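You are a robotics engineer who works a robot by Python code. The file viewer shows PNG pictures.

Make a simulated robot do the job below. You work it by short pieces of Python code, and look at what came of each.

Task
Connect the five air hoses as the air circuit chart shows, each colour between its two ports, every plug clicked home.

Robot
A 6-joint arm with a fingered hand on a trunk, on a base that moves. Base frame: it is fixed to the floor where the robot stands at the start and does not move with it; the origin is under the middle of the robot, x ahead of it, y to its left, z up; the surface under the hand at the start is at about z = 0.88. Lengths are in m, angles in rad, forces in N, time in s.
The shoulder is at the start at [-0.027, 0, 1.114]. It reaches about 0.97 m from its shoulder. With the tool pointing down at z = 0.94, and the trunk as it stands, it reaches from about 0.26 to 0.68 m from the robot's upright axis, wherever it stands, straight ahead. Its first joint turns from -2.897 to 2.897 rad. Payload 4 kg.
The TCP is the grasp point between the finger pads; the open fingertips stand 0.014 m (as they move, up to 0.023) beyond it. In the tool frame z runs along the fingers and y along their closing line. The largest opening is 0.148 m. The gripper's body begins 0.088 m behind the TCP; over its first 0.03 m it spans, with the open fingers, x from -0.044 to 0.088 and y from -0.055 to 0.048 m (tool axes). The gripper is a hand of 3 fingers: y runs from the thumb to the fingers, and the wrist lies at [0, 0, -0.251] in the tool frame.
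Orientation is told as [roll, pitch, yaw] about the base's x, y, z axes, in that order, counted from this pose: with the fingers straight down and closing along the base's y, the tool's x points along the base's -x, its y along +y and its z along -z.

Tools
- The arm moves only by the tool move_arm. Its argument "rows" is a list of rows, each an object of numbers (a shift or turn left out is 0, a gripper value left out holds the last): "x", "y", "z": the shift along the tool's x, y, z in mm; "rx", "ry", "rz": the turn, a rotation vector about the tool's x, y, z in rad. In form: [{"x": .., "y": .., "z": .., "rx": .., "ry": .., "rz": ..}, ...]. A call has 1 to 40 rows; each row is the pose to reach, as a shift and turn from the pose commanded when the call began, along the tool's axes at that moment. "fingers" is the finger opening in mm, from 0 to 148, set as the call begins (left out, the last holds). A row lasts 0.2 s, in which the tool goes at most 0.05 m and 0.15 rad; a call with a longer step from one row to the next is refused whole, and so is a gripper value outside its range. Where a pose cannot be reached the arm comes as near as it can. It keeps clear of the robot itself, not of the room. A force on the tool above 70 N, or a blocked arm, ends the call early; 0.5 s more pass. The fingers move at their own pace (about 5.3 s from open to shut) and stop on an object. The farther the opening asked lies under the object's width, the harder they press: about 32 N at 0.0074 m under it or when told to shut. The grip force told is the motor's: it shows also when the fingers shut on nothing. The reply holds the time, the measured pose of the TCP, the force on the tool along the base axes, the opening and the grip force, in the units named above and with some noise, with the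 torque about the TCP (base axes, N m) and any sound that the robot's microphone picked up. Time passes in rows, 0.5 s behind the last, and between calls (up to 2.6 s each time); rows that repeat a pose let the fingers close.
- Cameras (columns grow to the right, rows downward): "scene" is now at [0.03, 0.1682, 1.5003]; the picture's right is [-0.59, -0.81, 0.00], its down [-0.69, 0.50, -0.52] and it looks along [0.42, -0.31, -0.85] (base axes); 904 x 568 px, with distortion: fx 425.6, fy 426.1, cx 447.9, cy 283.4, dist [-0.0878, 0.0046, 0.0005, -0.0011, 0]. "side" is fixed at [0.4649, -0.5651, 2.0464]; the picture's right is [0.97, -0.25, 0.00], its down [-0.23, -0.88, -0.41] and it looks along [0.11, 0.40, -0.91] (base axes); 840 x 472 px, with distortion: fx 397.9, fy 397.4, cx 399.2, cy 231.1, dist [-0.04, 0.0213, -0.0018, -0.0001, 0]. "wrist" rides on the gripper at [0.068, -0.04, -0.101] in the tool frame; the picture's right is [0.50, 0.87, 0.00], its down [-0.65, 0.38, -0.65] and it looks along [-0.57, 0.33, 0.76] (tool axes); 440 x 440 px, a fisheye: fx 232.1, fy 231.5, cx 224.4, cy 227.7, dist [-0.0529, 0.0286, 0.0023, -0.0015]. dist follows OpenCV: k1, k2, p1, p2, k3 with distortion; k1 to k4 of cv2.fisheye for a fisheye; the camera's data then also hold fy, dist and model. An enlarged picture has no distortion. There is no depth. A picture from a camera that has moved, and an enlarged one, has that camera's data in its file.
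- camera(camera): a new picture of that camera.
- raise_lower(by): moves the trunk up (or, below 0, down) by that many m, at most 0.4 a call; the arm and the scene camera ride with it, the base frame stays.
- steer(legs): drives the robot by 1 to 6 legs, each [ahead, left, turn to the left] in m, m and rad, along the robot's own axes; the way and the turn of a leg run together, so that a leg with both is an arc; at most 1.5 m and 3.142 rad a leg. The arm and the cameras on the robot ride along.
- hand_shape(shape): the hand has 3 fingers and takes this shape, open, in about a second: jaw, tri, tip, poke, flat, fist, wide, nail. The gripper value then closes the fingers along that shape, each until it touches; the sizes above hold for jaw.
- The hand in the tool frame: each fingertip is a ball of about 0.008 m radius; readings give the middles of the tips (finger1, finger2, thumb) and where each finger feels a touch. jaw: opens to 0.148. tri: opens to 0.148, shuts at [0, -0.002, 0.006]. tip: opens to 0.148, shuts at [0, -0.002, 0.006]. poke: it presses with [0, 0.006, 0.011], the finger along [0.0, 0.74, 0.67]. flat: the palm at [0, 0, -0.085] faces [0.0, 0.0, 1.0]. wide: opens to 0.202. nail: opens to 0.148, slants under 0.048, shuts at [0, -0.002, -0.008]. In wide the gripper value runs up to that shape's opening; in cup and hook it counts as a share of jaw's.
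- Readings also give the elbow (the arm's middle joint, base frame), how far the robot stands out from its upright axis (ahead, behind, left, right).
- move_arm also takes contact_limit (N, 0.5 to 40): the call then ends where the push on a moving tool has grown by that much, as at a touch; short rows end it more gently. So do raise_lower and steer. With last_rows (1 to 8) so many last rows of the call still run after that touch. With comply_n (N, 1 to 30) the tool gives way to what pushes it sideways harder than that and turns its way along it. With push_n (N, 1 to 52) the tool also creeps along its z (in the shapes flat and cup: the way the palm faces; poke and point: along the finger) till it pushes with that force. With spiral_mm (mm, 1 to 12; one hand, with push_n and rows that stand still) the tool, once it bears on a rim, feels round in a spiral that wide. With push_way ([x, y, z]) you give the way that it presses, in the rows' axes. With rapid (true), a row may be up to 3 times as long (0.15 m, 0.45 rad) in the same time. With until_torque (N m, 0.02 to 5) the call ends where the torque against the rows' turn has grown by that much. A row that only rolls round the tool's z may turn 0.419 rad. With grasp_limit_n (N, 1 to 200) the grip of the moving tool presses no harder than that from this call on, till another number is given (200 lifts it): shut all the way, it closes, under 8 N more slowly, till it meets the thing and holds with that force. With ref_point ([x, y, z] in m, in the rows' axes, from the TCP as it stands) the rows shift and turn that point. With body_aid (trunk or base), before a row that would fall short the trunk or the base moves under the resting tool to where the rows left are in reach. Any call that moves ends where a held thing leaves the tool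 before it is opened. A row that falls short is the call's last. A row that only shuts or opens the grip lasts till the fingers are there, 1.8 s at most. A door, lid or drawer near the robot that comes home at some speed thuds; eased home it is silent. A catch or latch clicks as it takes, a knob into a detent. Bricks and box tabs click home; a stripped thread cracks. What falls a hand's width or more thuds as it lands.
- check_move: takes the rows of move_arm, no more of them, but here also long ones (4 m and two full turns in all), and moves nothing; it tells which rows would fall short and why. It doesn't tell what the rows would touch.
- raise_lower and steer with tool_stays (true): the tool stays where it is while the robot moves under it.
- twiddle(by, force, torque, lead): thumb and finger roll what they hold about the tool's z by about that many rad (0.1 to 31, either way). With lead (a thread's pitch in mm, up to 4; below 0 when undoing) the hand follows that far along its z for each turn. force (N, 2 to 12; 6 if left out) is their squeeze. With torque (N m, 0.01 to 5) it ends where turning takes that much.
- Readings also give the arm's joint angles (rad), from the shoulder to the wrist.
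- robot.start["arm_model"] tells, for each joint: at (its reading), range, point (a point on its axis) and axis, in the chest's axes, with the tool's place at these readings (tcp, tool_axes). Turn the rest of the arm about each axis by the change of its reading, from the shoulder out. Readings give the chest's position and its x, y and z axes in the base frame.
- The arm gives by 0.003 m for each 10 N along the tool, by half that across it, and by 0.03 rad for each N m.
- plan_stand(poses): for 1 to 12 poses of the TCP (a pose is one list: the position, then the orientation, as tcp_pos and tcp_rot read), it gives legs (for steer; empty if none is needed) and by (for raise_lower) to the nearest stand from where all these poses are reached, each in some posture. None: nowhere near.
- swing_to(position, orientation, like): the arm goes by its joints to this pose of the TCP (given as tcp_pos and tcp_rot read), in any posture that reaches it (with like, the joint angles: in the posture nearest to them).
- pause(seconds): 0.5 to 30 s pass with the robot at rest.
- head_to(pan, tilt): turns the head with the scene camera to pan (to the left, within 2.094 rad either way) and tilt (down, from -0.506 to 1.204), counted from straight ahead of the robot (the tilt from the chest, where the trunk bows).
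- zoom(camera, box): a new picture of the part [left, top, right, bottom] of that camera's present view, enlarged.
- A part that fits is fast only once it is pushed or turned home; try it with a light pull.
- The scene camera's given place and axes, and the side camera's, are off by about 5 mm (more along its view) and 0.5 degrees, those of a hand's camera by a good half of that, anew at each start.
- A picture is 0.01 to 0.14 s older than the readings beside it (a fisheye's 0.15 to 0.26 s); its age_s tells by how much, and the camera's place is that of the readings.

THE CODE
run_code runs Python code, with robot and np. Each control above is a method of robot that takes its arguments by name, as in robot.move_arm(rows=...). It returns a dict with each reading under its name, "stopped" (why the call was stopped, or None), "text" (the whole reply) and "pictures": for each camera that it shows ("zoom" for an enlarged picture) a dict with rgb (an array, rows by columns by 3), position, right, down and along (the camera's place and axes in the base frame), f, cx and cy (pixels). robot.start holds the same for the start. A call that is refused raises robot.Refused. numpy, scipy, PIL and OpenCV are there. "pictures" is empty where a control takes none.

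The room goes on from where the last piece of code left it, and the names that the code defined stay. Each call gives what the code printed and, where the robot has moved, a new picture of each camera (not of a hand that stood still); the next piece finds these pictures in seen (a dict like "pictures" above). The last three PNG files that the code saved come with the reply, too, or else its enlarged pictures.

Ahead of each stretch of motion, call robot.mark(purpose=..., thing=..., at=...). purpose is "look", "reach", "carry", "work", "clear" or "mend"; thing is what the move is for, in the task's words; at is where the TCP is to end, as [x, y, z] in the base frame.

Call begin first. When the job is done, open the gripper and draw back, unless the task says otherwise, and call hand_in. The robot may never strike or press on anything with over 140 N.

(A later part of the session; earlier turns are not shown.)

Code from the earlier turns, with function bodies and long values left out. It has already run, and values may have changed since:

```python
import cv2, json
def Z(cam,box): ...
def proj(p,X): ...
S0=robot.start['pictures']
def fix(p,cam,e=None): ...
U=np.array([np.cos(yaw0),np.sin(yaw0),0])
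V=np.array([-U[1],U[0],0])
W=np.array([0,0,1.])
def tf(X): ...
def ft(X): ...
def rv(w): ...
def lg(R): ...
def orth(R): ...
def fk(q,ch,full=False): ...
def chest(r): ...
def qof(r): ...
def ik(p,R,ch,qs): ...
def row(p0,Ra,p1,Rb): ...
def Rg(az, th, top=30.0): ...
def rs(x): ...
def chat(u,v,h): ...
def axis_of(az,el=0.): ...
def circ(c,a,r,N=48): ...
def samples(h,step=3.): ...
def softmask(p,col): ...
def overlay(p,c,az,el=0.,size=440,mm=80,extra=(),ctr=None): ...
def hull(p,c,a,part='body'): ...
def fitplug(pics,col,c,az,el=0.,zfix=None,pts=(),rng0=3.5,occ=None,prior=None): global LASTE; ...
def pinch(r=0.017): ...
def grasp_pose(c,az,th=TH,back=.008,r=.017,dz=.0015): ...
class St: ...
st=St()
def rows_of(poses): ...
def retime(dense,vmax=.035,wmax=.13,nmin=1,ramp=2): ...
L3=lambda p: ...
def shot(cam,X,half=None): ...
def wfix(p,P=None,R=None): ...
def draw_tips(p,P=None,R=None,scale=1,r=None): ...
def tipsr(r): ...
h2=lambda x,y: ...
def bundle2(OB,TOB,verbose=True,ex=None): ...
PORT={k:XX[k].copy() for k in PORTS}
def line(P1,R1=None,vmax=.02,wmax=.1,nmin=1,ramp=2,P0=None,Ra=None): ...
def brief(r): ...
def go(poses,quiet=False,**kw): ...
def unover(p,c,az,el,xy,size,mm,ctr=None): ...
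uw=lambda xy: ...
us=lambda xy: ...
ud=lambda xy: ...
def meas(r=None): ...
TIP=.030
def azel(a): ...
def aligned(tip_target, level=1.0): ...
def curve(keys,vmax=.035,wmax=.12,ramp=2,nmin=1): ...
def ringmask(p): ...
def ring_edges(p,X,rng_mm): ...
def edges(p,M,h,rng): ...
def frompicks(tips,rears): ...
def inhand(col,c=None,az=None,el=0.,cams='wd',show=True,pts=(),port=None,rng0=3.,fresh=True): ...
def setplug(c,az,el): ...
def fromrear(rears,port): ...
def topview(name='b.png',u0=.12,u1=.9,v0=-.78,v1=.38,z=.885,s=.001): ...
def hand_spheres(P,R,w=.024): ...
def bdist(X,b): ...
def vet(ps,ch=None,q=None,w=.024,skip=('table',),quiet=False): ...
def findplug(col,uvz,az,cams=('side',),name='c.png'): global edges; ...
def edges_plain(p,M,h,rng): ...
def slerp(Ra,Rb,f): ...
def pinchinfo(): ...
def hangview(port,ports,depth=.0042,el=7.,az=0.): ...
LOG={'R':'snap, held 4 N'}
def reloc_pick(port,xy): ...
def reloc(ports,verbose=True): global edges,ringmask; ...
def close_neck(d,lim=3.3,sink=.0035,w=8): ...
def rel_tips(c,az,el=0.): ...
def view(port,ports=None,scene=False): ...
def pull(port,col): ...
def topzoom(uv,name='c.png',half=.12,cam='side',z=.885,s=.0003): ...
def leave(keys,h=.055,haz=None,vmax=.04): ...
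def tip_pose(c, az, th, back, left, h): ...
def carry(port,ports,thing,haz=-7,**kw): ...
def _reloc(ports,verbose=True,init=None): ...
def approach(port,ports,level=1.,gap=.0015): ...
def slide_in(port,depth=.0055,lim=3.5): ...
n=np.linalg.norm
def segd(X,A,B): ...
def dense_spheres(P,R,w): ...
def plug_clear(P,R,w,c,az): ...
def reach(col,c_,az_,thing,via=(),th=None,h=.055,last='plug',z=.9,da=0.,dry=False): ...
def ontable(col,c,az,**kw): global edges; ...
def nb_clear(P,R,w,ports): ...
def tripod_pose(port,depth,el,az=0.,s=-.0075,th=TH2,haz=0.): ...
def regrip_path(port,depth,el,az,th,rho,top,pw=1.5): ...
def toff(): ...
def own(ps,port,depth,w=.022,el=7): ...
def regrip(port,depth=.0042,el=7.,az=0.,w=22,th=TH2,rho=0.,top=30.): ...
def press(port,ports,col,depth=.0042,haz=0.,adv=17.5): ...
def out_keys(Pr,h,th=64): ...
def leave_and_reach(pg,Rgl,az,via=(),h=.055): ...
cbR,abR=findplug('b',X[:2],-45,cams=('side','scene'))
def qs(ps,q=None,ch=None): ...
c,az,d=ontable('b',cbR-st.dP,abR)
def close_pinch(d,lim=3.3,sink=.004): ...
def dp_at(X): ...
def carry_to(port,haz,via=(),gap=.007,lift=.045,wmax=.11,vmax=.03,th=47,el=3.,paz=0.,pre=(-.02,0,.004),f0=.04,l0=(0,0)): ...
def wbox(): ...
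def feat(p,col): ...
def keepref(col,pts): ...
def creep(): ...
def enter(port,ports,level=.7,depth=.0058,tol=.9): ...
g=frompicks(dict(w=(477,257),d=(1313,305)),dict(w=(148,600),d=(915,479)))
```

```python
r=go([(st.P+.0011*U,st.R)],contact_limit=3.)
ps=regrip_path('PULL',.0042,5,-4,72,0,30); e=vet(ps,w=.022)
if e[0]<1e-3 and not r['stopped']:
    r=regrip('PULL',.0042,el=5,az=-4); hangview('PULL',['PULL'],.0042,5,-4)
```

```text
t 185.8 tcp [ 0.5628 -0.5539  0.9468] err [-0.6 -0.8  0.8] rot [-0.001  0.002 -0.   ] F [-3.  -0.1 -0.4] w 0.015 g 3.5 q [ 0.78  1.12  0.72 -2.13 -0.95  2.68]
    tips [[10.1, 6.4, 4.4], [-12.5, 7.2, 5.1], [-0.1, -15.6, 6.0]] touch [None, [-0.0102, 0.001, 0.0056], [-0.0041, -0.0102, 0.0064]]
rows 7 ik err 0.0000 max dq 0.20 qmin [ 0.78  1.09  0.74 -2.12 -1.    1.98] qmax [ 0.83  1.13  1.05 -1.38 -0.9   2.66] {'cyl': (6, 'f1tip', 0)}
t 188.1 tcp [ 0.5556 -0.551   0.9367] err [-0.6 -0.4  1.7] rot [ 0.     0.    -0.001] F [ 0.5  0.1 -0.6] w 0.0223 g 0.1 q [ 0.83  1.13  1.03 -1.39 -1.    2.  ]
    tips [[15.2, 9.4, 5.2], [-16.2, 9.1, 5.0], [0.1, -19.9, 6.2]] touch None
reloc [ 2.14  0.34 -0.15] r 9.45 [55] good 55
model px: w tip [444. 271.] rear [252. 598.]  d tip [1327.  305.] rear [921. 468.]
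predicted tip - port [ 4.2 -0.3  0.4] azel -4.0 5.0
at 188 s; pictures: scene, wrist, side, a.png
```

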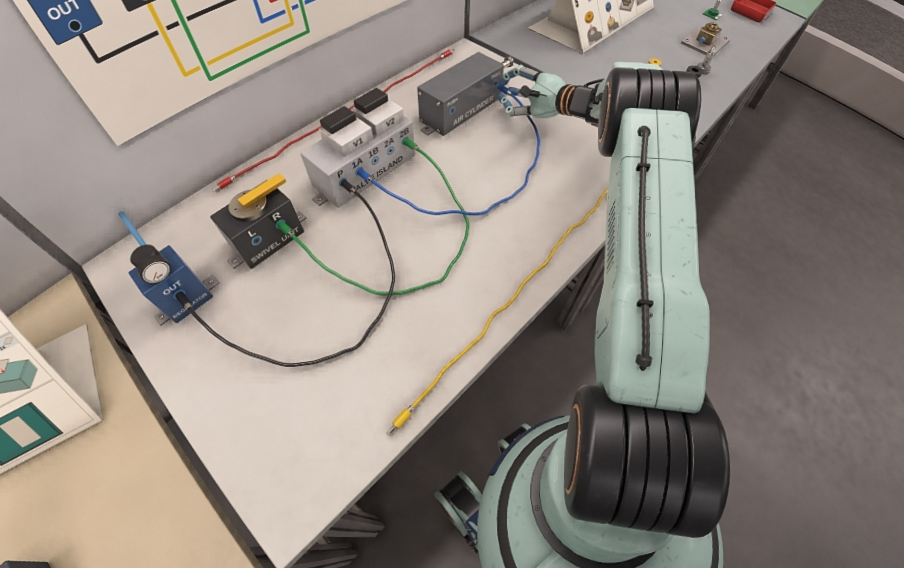

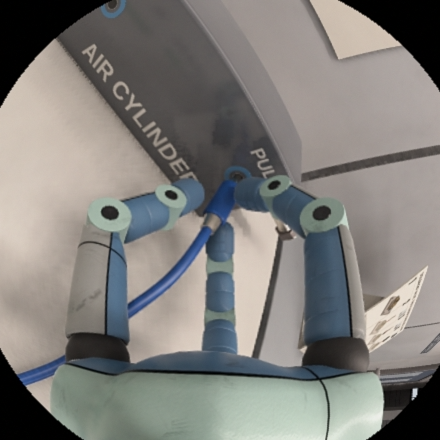

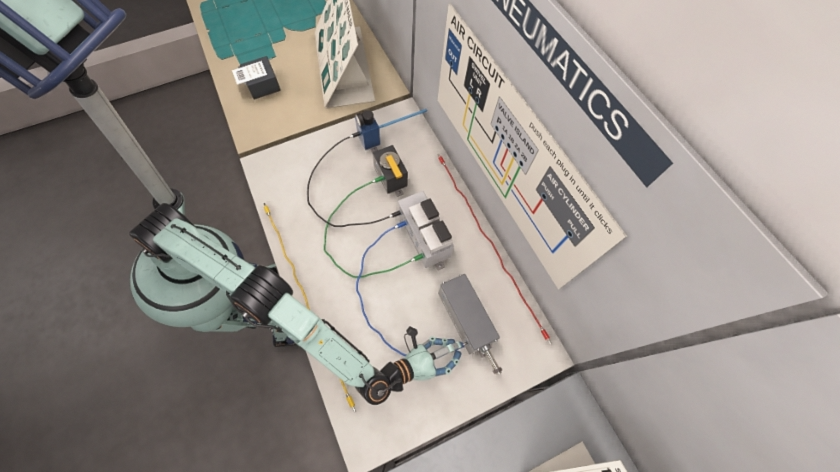

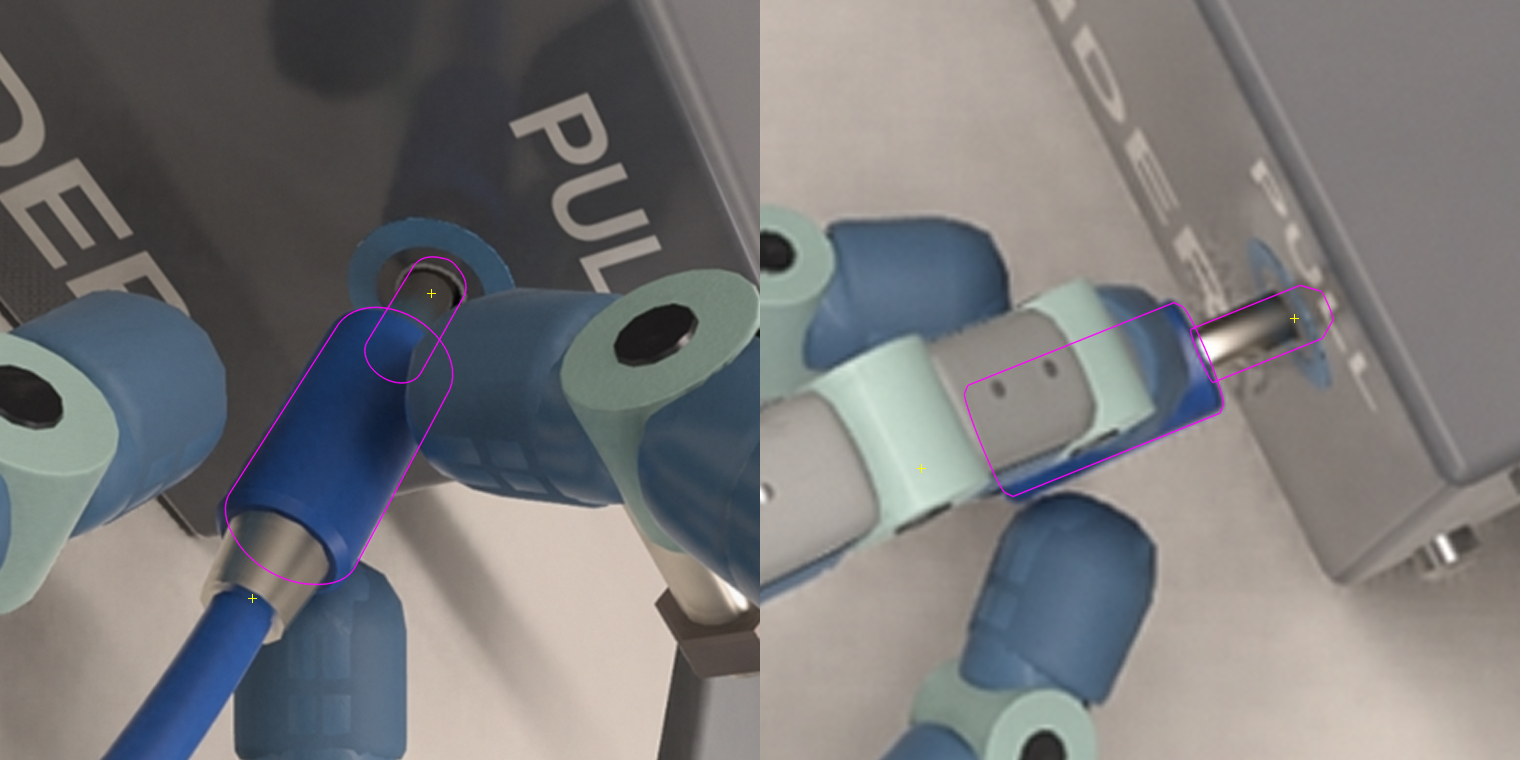

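```python
print(press('PULL',['PULL'],'blue',depth=.004,adv=18.5)); print(LOG)
```

```text
t 189.4 tcp [ 0.5553 -0.5522  0.9405] err [ 0.  -0.3  1.5] rot [ 0.001 -0.    -0.   ] F [ 0.1  0.6 -0.2] w 0.0099 g 13.8 q [ 0.83  1.13  1.03 -1.39 -1.    2.01]
    tips [[7.1, 4.3, 4.7], [-12.5, 9.0, 6.0], [0.1, -11.5, 5.3]] touch [[0.0018, 0.0017, 0.0066], [-0.0092, 0.0053, 0.0041], [-0.0028, -0.0072, 0.0055]]
t 191.5 tcp [ 0.5671 -0.5535  0.9409] err [-6.7 -1.6  1.9] rot [0.001 0.003 0.002] F [-10.5   2.8   1.6] w 0.0104 g 19.7 q [ 0.82  1.15  0.98 -1.4  -0.98  2.04]
    tips [[5.8, 4.0, 3.7], [-12.4, 7.6, 4.5], [0.3, -11.9, 5.0]] touch [[0.0026, 0.0023, 0.0067], [-0.009, 0.0031, 0.0049], [-0.0022, -0.0075, 0.0043]]
reloc [-1.23  1.88  0.08] r 9.62 [11] good 8
model px: w tip [427. 263.] rear [286. 616.]  d tip [1318.  294.] rear [931. 481.]
predicted tip - port [16. -0.  0.] azel -0.0 0.0
False
{'R': 'snap, held 4 N', '2B': 'snap, pull 6.1 N', 'OUT': 'snap, pull 3.5 N', 'P': 'snap, pull 6.1 N', '1A': 'snap, pull 2.9 N'}
at 192 s; pictures: scene, wrist, side, a.png
```

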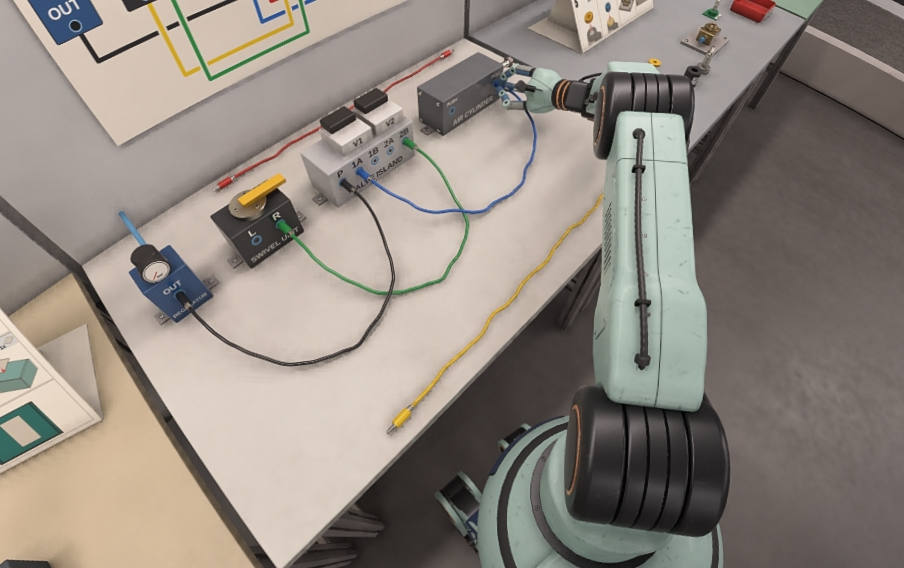

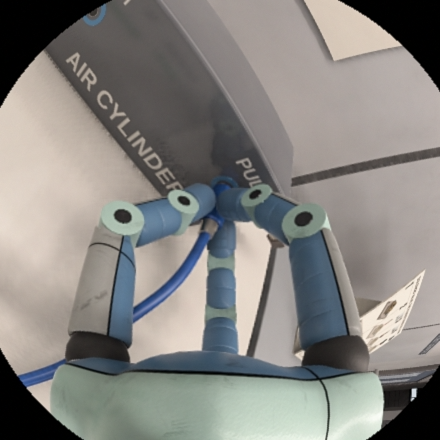

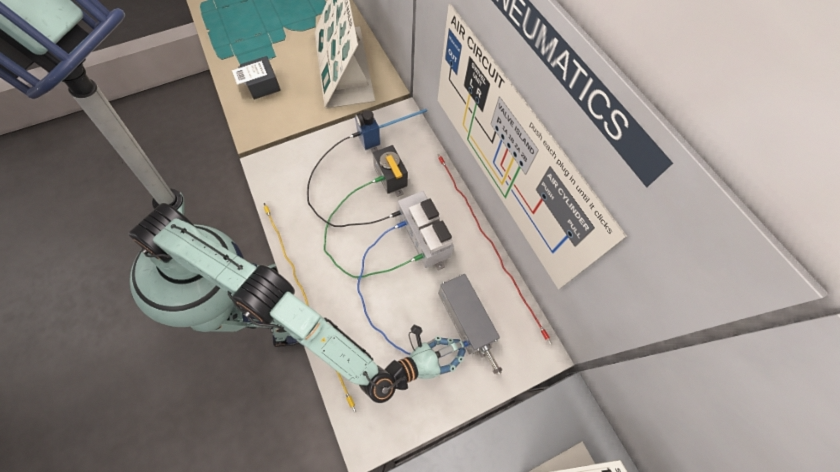

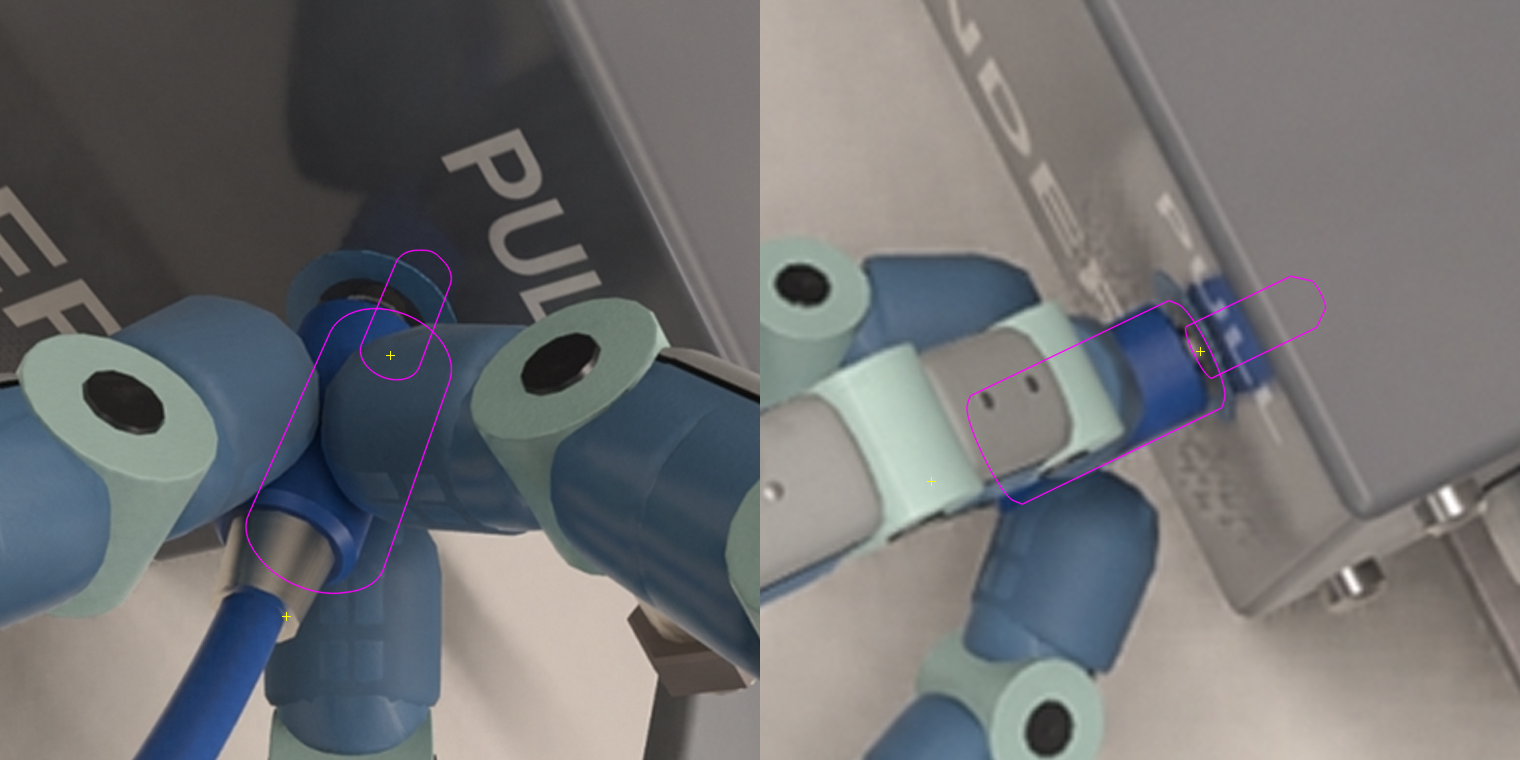

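```python
P_=st.P.copy()
robot.mark(purpose='work',thing='press blue hose plug home in PULL',at=L3(P_))
r=go([(P_+ft([.0045*f,.0012*min(1,2*f),.0004*f]),st.R) for f in (.33,.67,1)],contact_limit=8)
if 'snap' in r['text']:
    Fu=tf(r['contact_force'])[0]; back=(-Fu*.56+3.3)/1000; P_=st.P.copy()
    robot.mark(purpose='work',thing='light pull on blue hose plug in PULL',at=L3(P_-back*U))
    r=go([(P_-back*f*U-.001*f*V,st.R) for f in [.4,.8,1]]); LOG['PULL']='snap, pull %.1f N'%tf(r['contact_force'])[0]
st.dP=meas(r)[0]-st.P+ft([.0022,.001,-.001]); setplug(PORT['PULL']+(.016-TIP)*U,0,0); view('PULL')
```

```text
t 192.9 tcp [ 0.5698 -0.553   0.9414] err [-4.  -1.1  2.4] rot [ 0.001  0.003 -0.   ] F [-5.7  2.1  0.8] w 0.01 g 19.4 q [ 0.82  1.15  0.98 -1.4  -0.98  2.04]
    tips [[6.0, 3.6, 3.9], [-12.4, 7.6, 4.5], [0.3, -11.9, 5.0]] touch [[0.0021, 0.002, 0.0059], [-0.0094, 0.0051, 0.006], [-0.003, -0.0074, 0.0047]]
    !! heard: snap
    !! stopped in row 3: the force on the tool changed by as much as was asked; the commanded pose now lies on the row's line, as far along as the tool got
t 193.6 tcp [ 0.5681 -0.5533  0.9403] err [ 0.8 -0.4  1.3] rot [ 0.003 -0.002  0.001] F [ 4.9 -0.4  2.4] w 0.0099 g 20.4 q [ 0.82  1.14  0.99 -1.4  -0.99  2.03]
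    tips [[5.8, 3.9, 3.8], [-11.1, 8.9, 6.2], [0.2, -10.8, 5.5]] touch [[0.0022, 0.0024, 0.0062], [-0.0089, 0.0047, 0.0046], [-0.0018, -0.0066, 0.0049]]
model px: w tip [427. 265.] rear [285. 612.]  d tip [1318.  294.] rear [931. 481.]
predicted tip - port [16. -0.  0.] azel -0.0 0.0
at 194 s; pictures: scene, wrist, side, a.png
```

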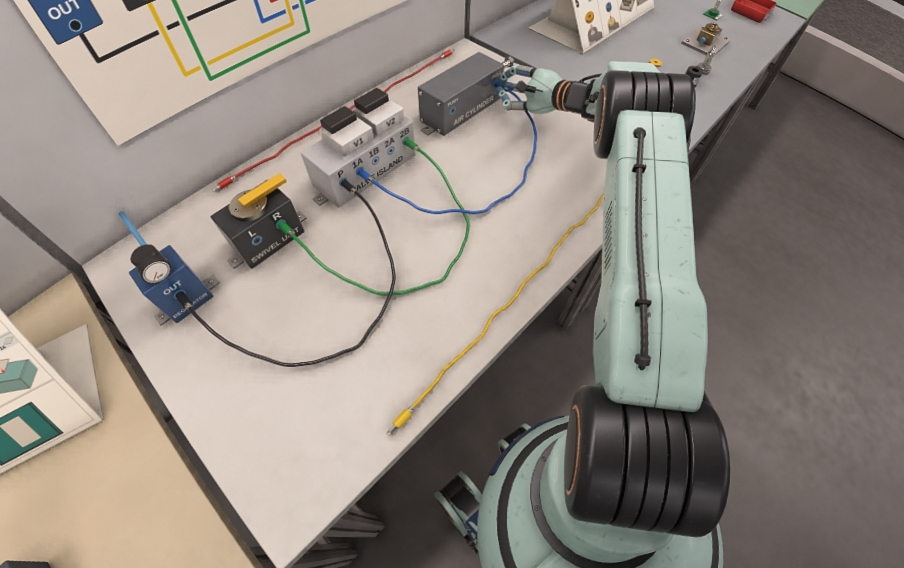

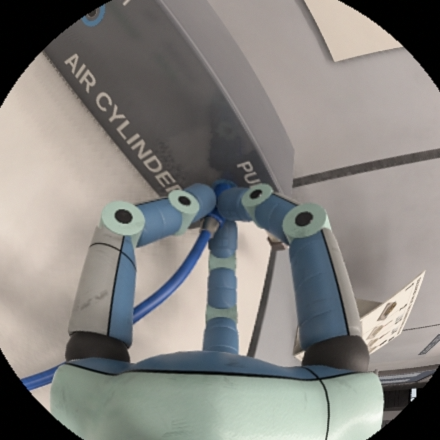

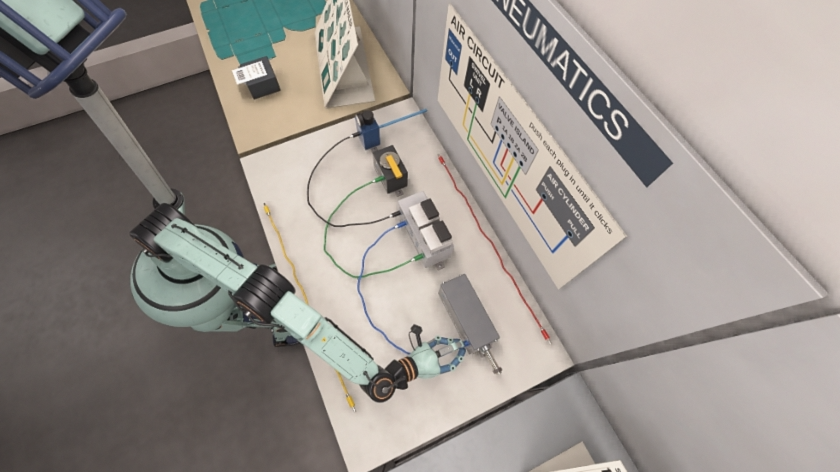

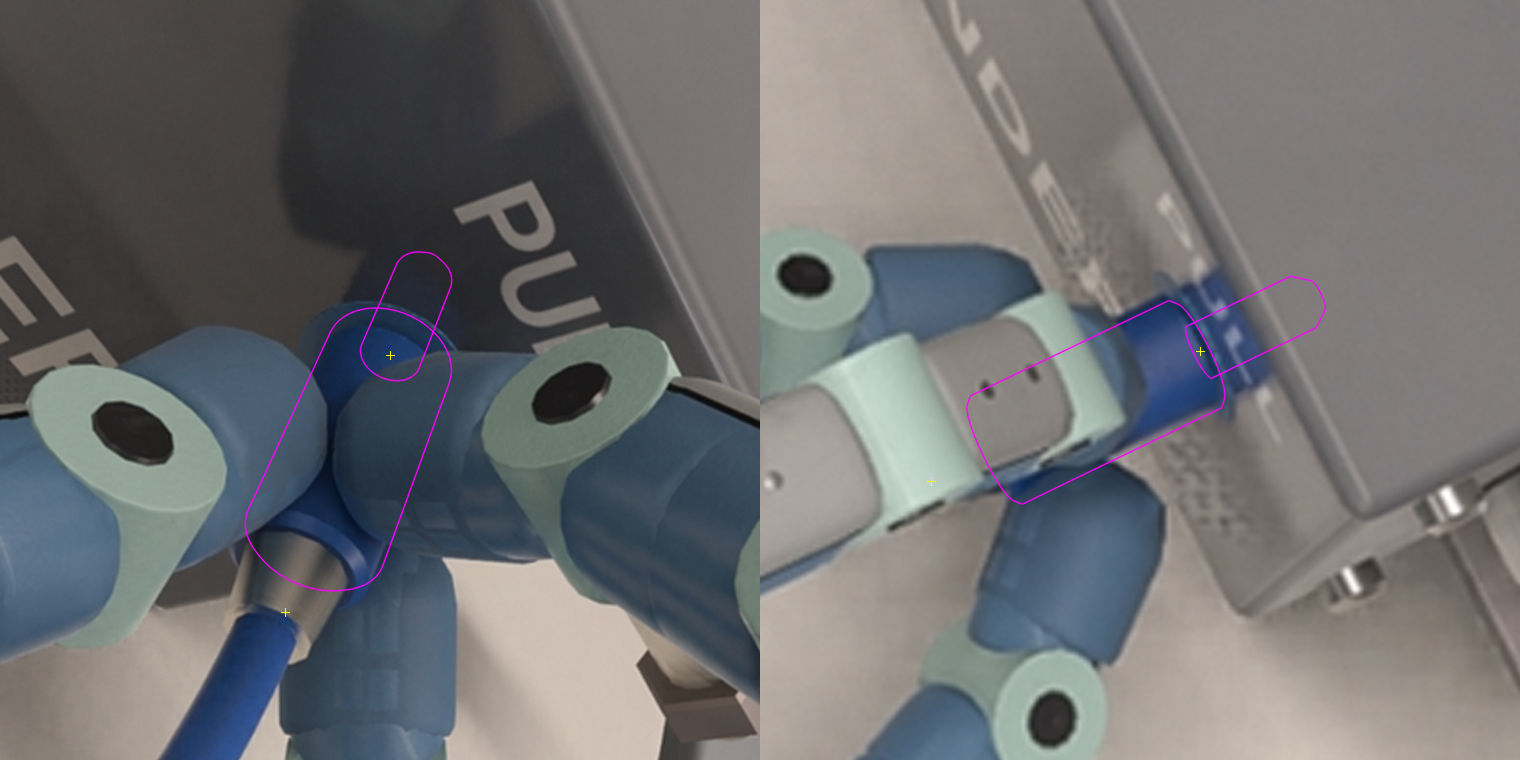

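```python
cyL,ayL=findplug('y',(0.208,0.101),93,cams=('scene','side'),name='c.png')
for th in (48,52,56):
  for da in (0,3,6,10):
    pg,Rl=grasp_pose(cyL,ayL+da,th,back=.008); out=[]
    for dz,db in [(-.004,0),(.035,.025),(.035,0),(.05,0)]:
        q,e=ik(pg+dz*W-db*axis_of(ayL),Rl,chest(st.last),np.array([0.1,.45,2.45,-1.95,-.89,1.17])); out.append((round(q[2],3),round(e,4)))
    print(th,da,np.array(out).ravel(),q.round(2))
```

```text
found y [0.2079 0.1011 0.888 ] 93.2 [104, 59] 0.04
48 0 [2.566  0.0076 2.566  0.0025 2.566  0.0114 2.566  0.0117] [ 0.2   0.25  2.57 -2.14 -0.96  1.26]
48 3 [2.566  0.0007 2.549  0.     2.566  0.0043 2.566  0.0046] [ 0.19  0.24  2.57 -2.17 -0.96  1.25]
48 6 [2.542 0.    2.523 0.    2.555 0.    2.556 0.   ] [ 0.17  0.24  2.56 -2.2  -0.97  1.25]
48 10 [2.507 0.    2.489 0.    2.52  0.    2.521 0.   ] [ 0.15  0.26  2.52 -2.25 -0.98  1.26]
52 0 [2.566  0.0014 2.554  0.     2.566  0.0065 2.566  0.0074] [ 0.24  0.29  2.57 -2.13 -1.01  1.19]
52 3 [2.543 0.    2.527 0.    2.562 0.    2.565 0.   ] [ 0.23  0.29  2.57 -2.15 -1.01  1.18]
52 6 [2.516 0.    2.5   0.    2.534 0.    2.537 0.   ] [ 0.21  0.3   2.54 -2.19 -1.02  1.2 ]
52 10 [2.48  0.    2.465 0.    2.498 0.    2.501 0.   ] [ 0.18  0.31  2.5  -2.25 -1.04  1.22]
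56 0 [2.545  0.     2.531  0.     2.566  0.0012 2.566  0.0026] [ 0.28  0.34  2.57 -2.12 -1.06  1.12]
56 3 [2.516 0.    2.503 0.    2.541 0.    2.546 0.   ] [ 0.26  0.35  2.55 -2.15 -1.07  1.13]
56 6 [2.488 0.    2.475 0.    2.512 0.    2.517 0.   ] [ 0.24  0.35  2.52 -2.19 -1.08  1.15]
56 10 [2.451 0.    2.439 0.    2.474 0.    2.479 0.   ] [ 0.21  0.36  2.48 -2.24 -1.1   1.17]
at 194 s; pictures: c.png
```

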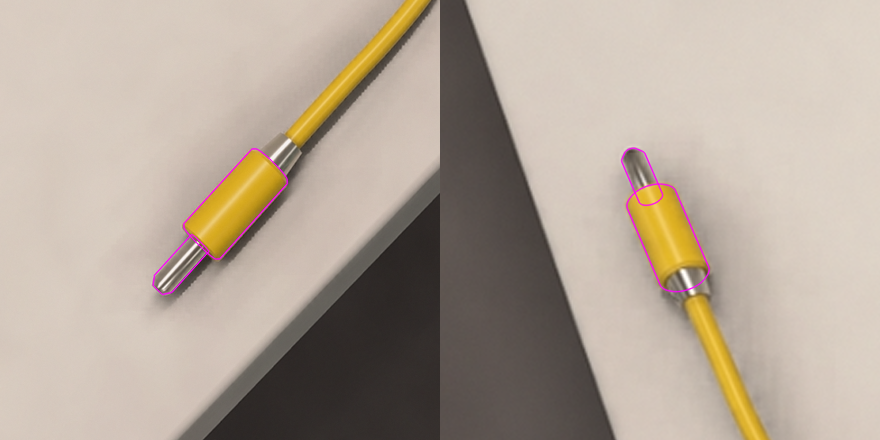

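```python
via=[(ft([.48,-.33,1.02]),Rg(30,58)),(ft([.32,-.06,.995]),Rg(78,55))]
pg,Rgl=grasp_pose(cyL-dp_at(cyL)-.008*axis_of(ayL),ayL+3,54,back=0); pg[2]=.9
rel,ps=leave_and_reach(pg,Rgl,ayL+3,via=via); e=vet(ps)
t=robot.check_move(rows=rows_of(ps+[(pg-.004*W,Rgl)]))['text']; print(t)
```

```text
rows 25 ik err 0.0000 max dq 0.12 qmin [ 0.24  0.32  1.   -2.27 -1.32  1.  ] qmax [ 0.86  1.12  2.53 -1.42 -0.93  2.23] {'cyl': (8, 'f1tip', 0), 'table': (11, 'f2pip', 24)}
every row is in reach
fingertips at the last pose, as now bent (base frame): [[0.185, 0.131, 0.9], [0.2, 0.129, 0.888], [0.178, 0.122, 0.889]]
at 194 s; pictures: scene, wrist, side
```

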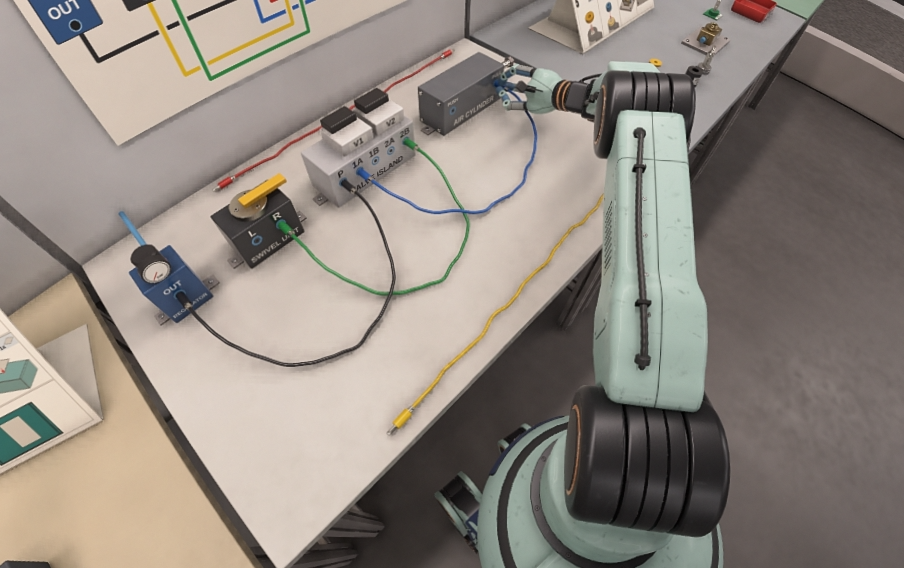

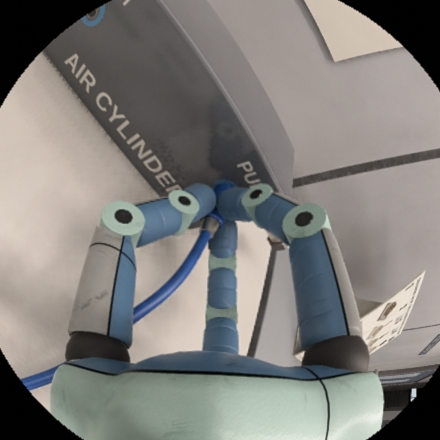

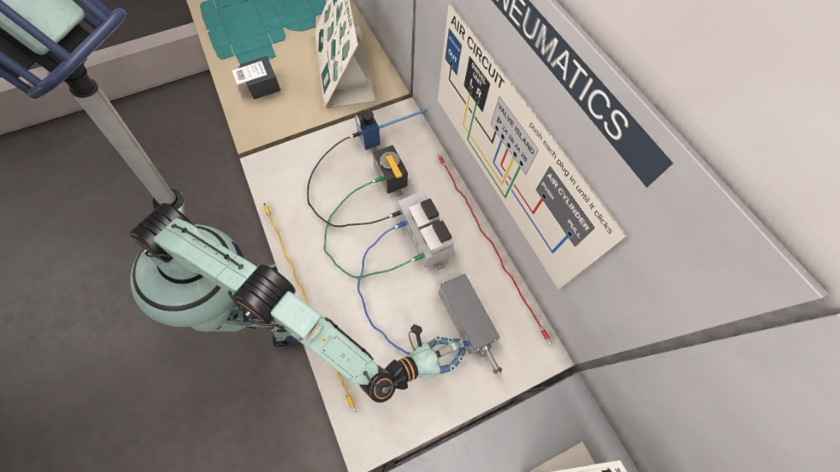

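```python
ok=reach('y',cyL,ayL,'yellow hose plug (left end)',via=via,th=54,da=3,last='blue hose plug in PULL')
```

```text
rows 25 ik err 0.0000 max dq 0.12 qmin [ 0.24  0.32  1.   -2.27 -1.32  1.  ] qmax [ 0.86  1.12  2.53 -1.42 -0.93  2.23] {'cyl': (8, 'f1tip', 0), 'table': (11, 'f2pip', 24)}
t 200.0 tcp [0.2048 0.092  0.9012] err [-3.5  0.4  1.2] rot [ 0.001  0.002 -0.001] F [ 1.1 -0.3  0. ] w 0.0239 g 0.1 q [ 0.26  0.49  2.54 -2.07 -0.96  0.99]
    tips [[17.3, 10.5, 6.0], [-18.6, 9.5, 5.6], [-0.6, -19.4, 6.1]] touch None
at 200 s; pictures: scene, wrist, side
```

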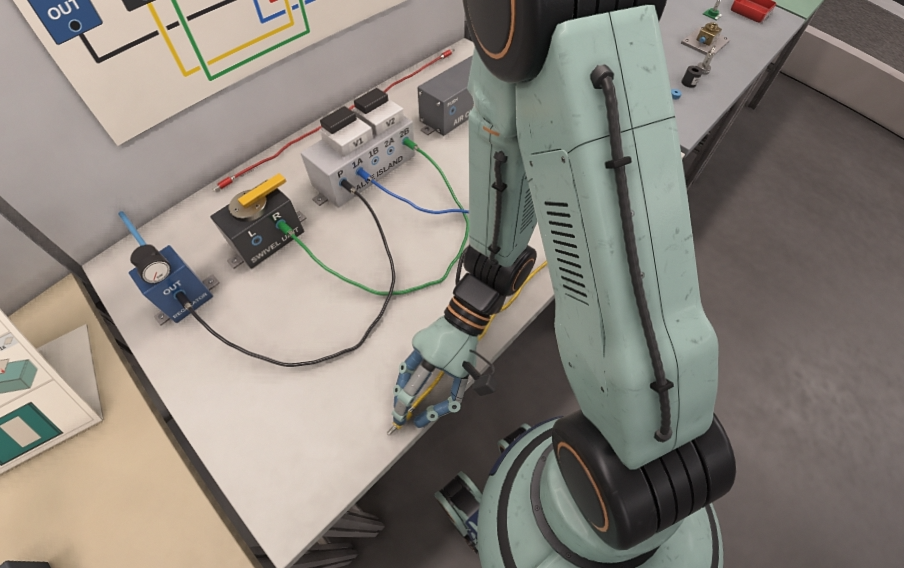

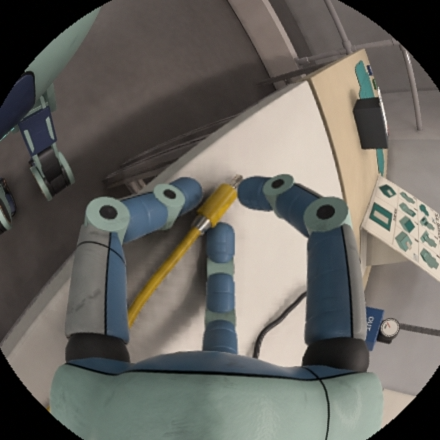

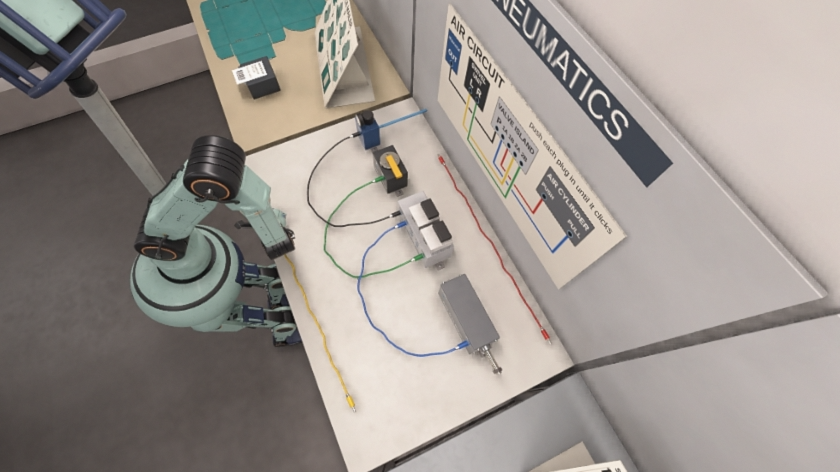

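```python
c,az,d=ontable('y',cyL-st.dP,ayL)
```

```text
on table [0.2114 0.1024 0.8872] 94.0 [95] 0.17 hand should go: along 2.5 left -3.9
at 200 s; pictures: c.png
```

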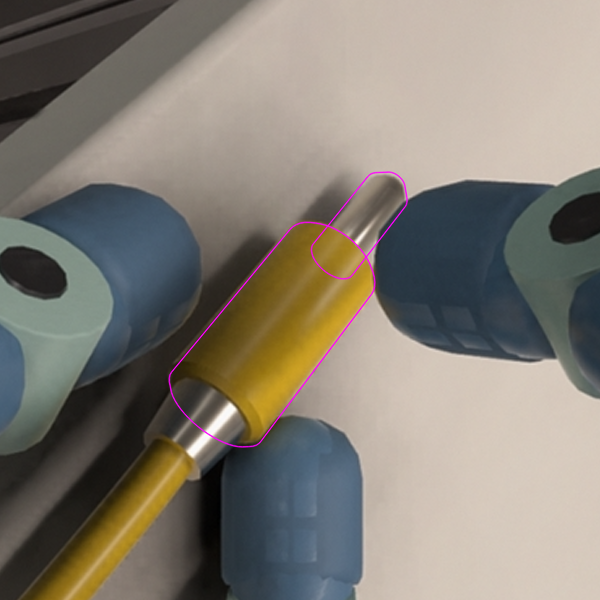

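```python
if close_pinch(d*.8,sink=.0045):
    carry('L',['L'],'yellow hose plug to port L',haz=-4,paz=1,lift=.045,l0=(.004,.006),f0=.02,th=47,el=2,via=[(ft([.35,.155,.995]),Rg(66,52)),(ft([.49,.135,.99]),Rg(20,49))],pre=(-.010,.006,.014),gap=.008)
```

```text
t 201.1 tcp [0.2078 0.0932 0.8982] err [-3.4 -0.7  2.7] rot [ 0.002 -0.     0.006] F [-1.3 -0.8  3.9] w 0.0141 g 3.4 q [ 0.24  0.5   2.53 -2.06 -0.96  1.  ]
    tips [[10.2, 6.9, 4.5], [-11.0, 9.1, 5.9], [0.1, -13.6, 4.6]] touch [None, [-0.0101, 0.0028, 0.0072], [-0.0055, -0.0099, 0.0083]]
pinch dist 25.3 ok True
rows 24 ik err 0.0082 max dq 0.25 qmin [-0.39  0.15  2.18 -2.08 -1.03  0.67] qmax [ 0.23  0.48  2.57  0.58 -0.4   1.5 ] {'swivel': (23, 'f1tip', 21), 'table': (14, 'f2pip', 0)}
at 201 s; pictures: scene, wrist, side
```

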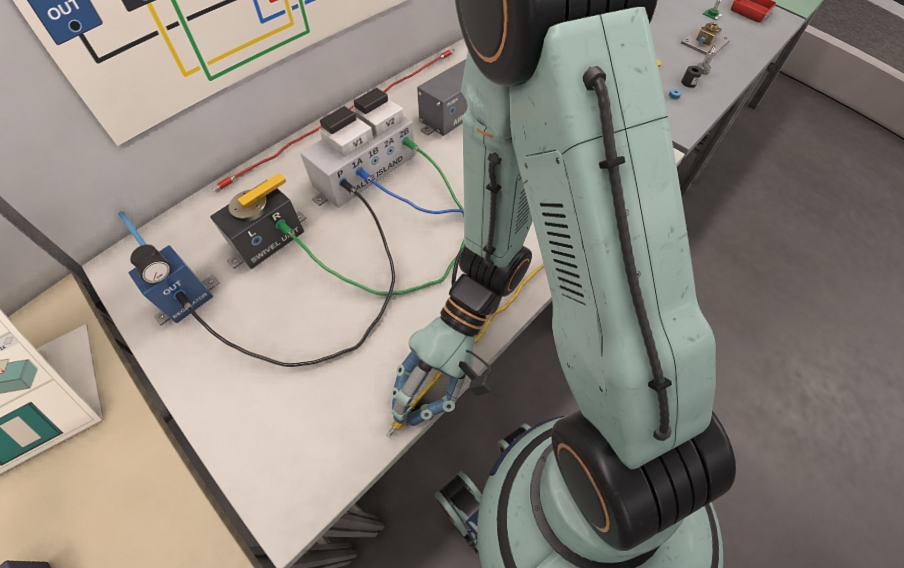

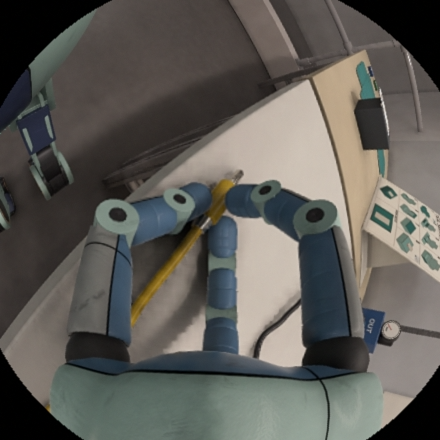

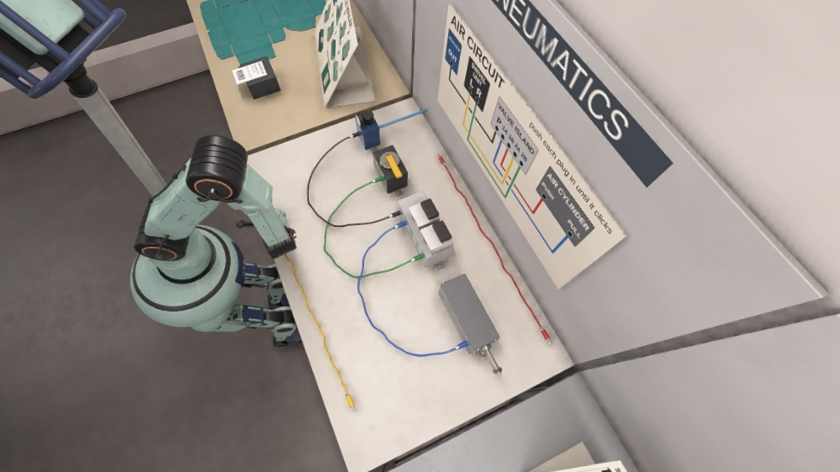

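```python
for a1,u1 in [(72,.355),(76,.36),(80,.365),(84,.37)]:
    kw=dict(paz=1,lift=.045,l0=(.008,.004),f0=.01,th=47,el=2,via=[(ft([u1,.155,.995]),Rg(a1,52)),(ft([.495,.135,.99]),Rg(24,49))],pre=(-.010,.006,.014),gap=.008)
    Q=qs(carry_to('L',-4,**kw)[0])
    if Q[:,2].max()<2.555: break
print(a1,Q[:,2].max())
carry('L',['L'],'yellow hose plug to port L',haz=-4,**kw)
```

```text
76 2.5450119109516223
rows 25 ik err 0.0000 max dq 0.26 qmin [-0.39  0.2   2.18 -2.1  -1.03  0.67] qmax [ 0.23  0.48  2.55  0.58 -0.39  1.6 ] {'swivel': (23, 'f1tip', 22), 'table': (14, 'f2pip', 0)}
t 206.4 tcp [0.5472 0.0772 0.9441] err [-2.6  0.5 -0.1] rot [-0.     0.003 -0.001] F [0.1 0.5 0.3] w 0.0131 g 3.3 q [-0.39  0.4   2.18  0.58 -0.45  0.67]
    tips [[9.1, 5.0, 4.3], [-12.8, 7.6, 6.0], [-0.1, -14.1, 5.1]] touch [None, [-0.0116, 0.0019, 0.007], [-0.0042, -0.0092, 0.0061]]
    !! mean force: [0.39, 0.42, -0.46]
reloc [-2.92  0.58 -0.37] r 9.41 [120] good 120
model px: w tip [489. 237.] rear [189. 631.]  d tip [1325.  302.] rear [923. 471.]
predicted tip - port [-10.9  -1.   -1.4] azel 1.0 2.0
at 206 s; pictures: scene, wrist, side, a.png
```

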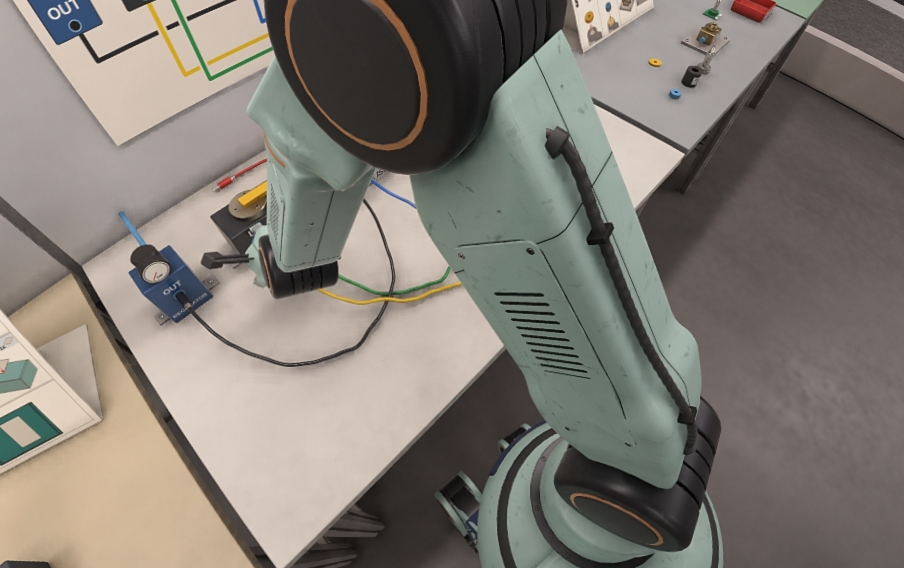

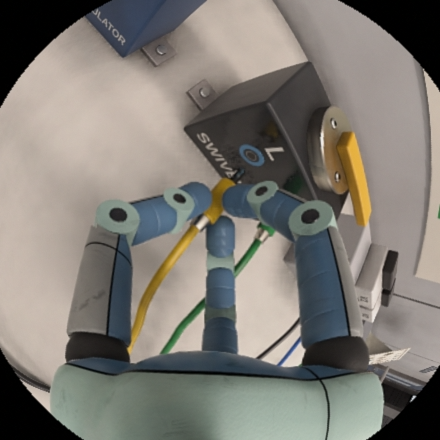

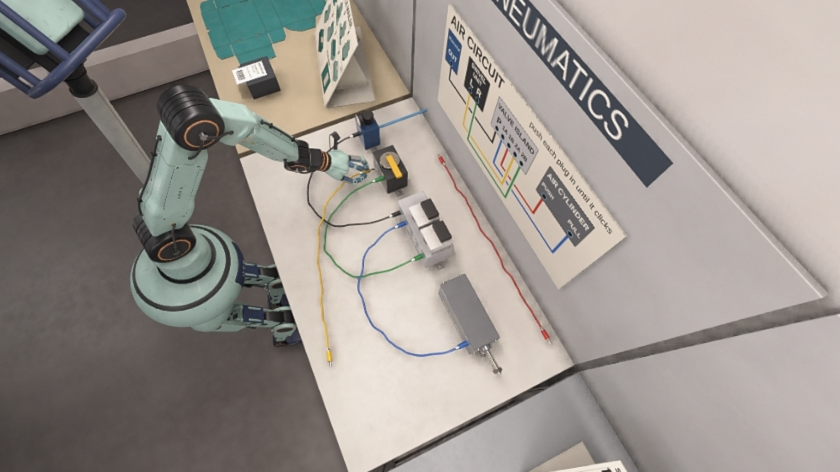

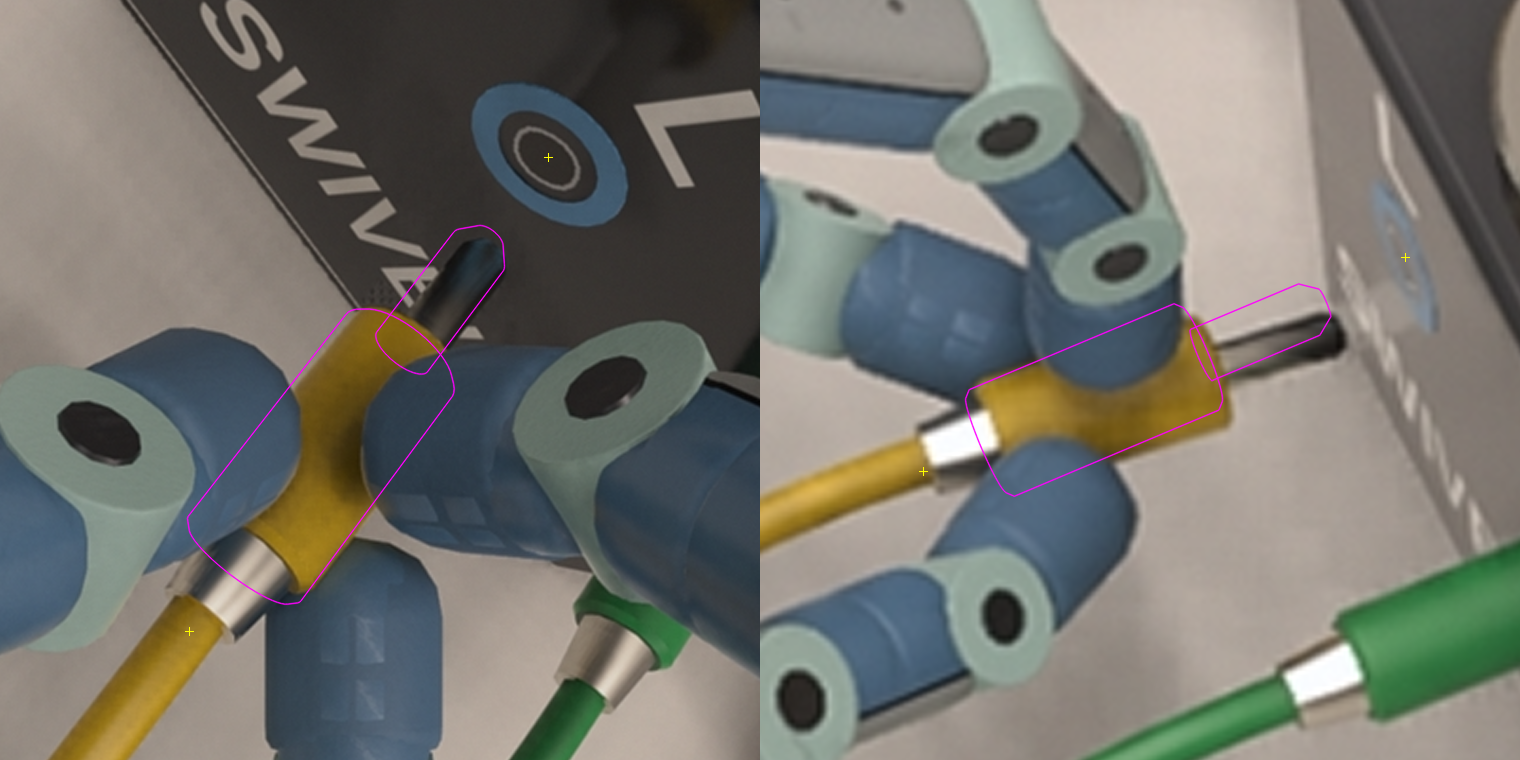

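```python
keepref('y',[(365,315),(272,560)])
g=frompicks(dict(w=(490,246),d=(1341,333)),dict(w=(204,609),d=(930,459))); setplug(*g)
print((tf(g[0]+TIP*axis_of(*g[1:])-PORT['L'])*1e3).round(1))
P1,R1=aligned(PORT['L']+.005*U); print(azel(R1[:,2]),nb_clear(P1,R1,.013,['R']))
print(enter('L',['L'],level=1.,depth=.0064))
```

```text
picks: len 51.4 [0.47 0.47] [0.54 0.54] azel [-2.8 -2.2] tip [0.5858 0.0747 0.931 ]
[-9.8 -3.7 -4.3]
(np.float64(-1.151787031965682), np.float64(-40.77253459011795)) {'R': (11.2, 'f2pip')}
creep mm front [0. 0.] rear [0. 0.] tip [0. 0.]
t 207.2 tcp [0.5531 0.0787 0.9481] err [-4.   0.2  1.1] rot [ 0.001  0.001 -0.003] F [ 0.1 -0.  -0.3] w 0.0131 g 3.4 q [-0.37  0.42  2.19  0.43 -0.49  0.77]
    tips [[9.1, 5.0, 4.3], [-12.8, 7.6, 6.0], [-0.1, -14.1, 5.1]] touch [None, [-0.0114, 0.002, 0.0073], [-0.004, -0.0089, 0.0056]]
creep mm front [-0.4  0. ] rear [0. 0.] tip [-0.6  0. ]
reloc [-4.52 -0.31 -0.43] r 9.4 [104] good 104
t 209.6 tcp [0.5625 0.0789 0.9476] err [ 0.  -0.5  0.6] rot [ 0.001  0.001 -0.003] F [-1.2 -0.4  0.4] w 0.0131 g 3.3 q [-0.37  0.43  2.16  0.44 -0.47  0.75]
    tips [[9.1, 5.0, 4.3], [-13.7, 6.9, 6.1], [0.0, -13.7, 5.6]] touch [None, [-0.0105, 0.002, 0.0077], [-0.0041, -0.0095, 0.0066]]
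    !! stopped in row 8: the force on the tool changed by as much as was asked; the commanded pose now lies on the row's line, as far along as the tool got
reloc [-0.6   0.88  1.  ] r 9.43 [77] good 77
model px: w tip [484. 248.] rear [191. 620.]  d tip [1326.  309.] rear [921. 463.]
predicted tip - port [5.8 1.2 1.4] azel -0.0 0.0
True
at 210 s; pictures: scene, wrist, side, a.png
```

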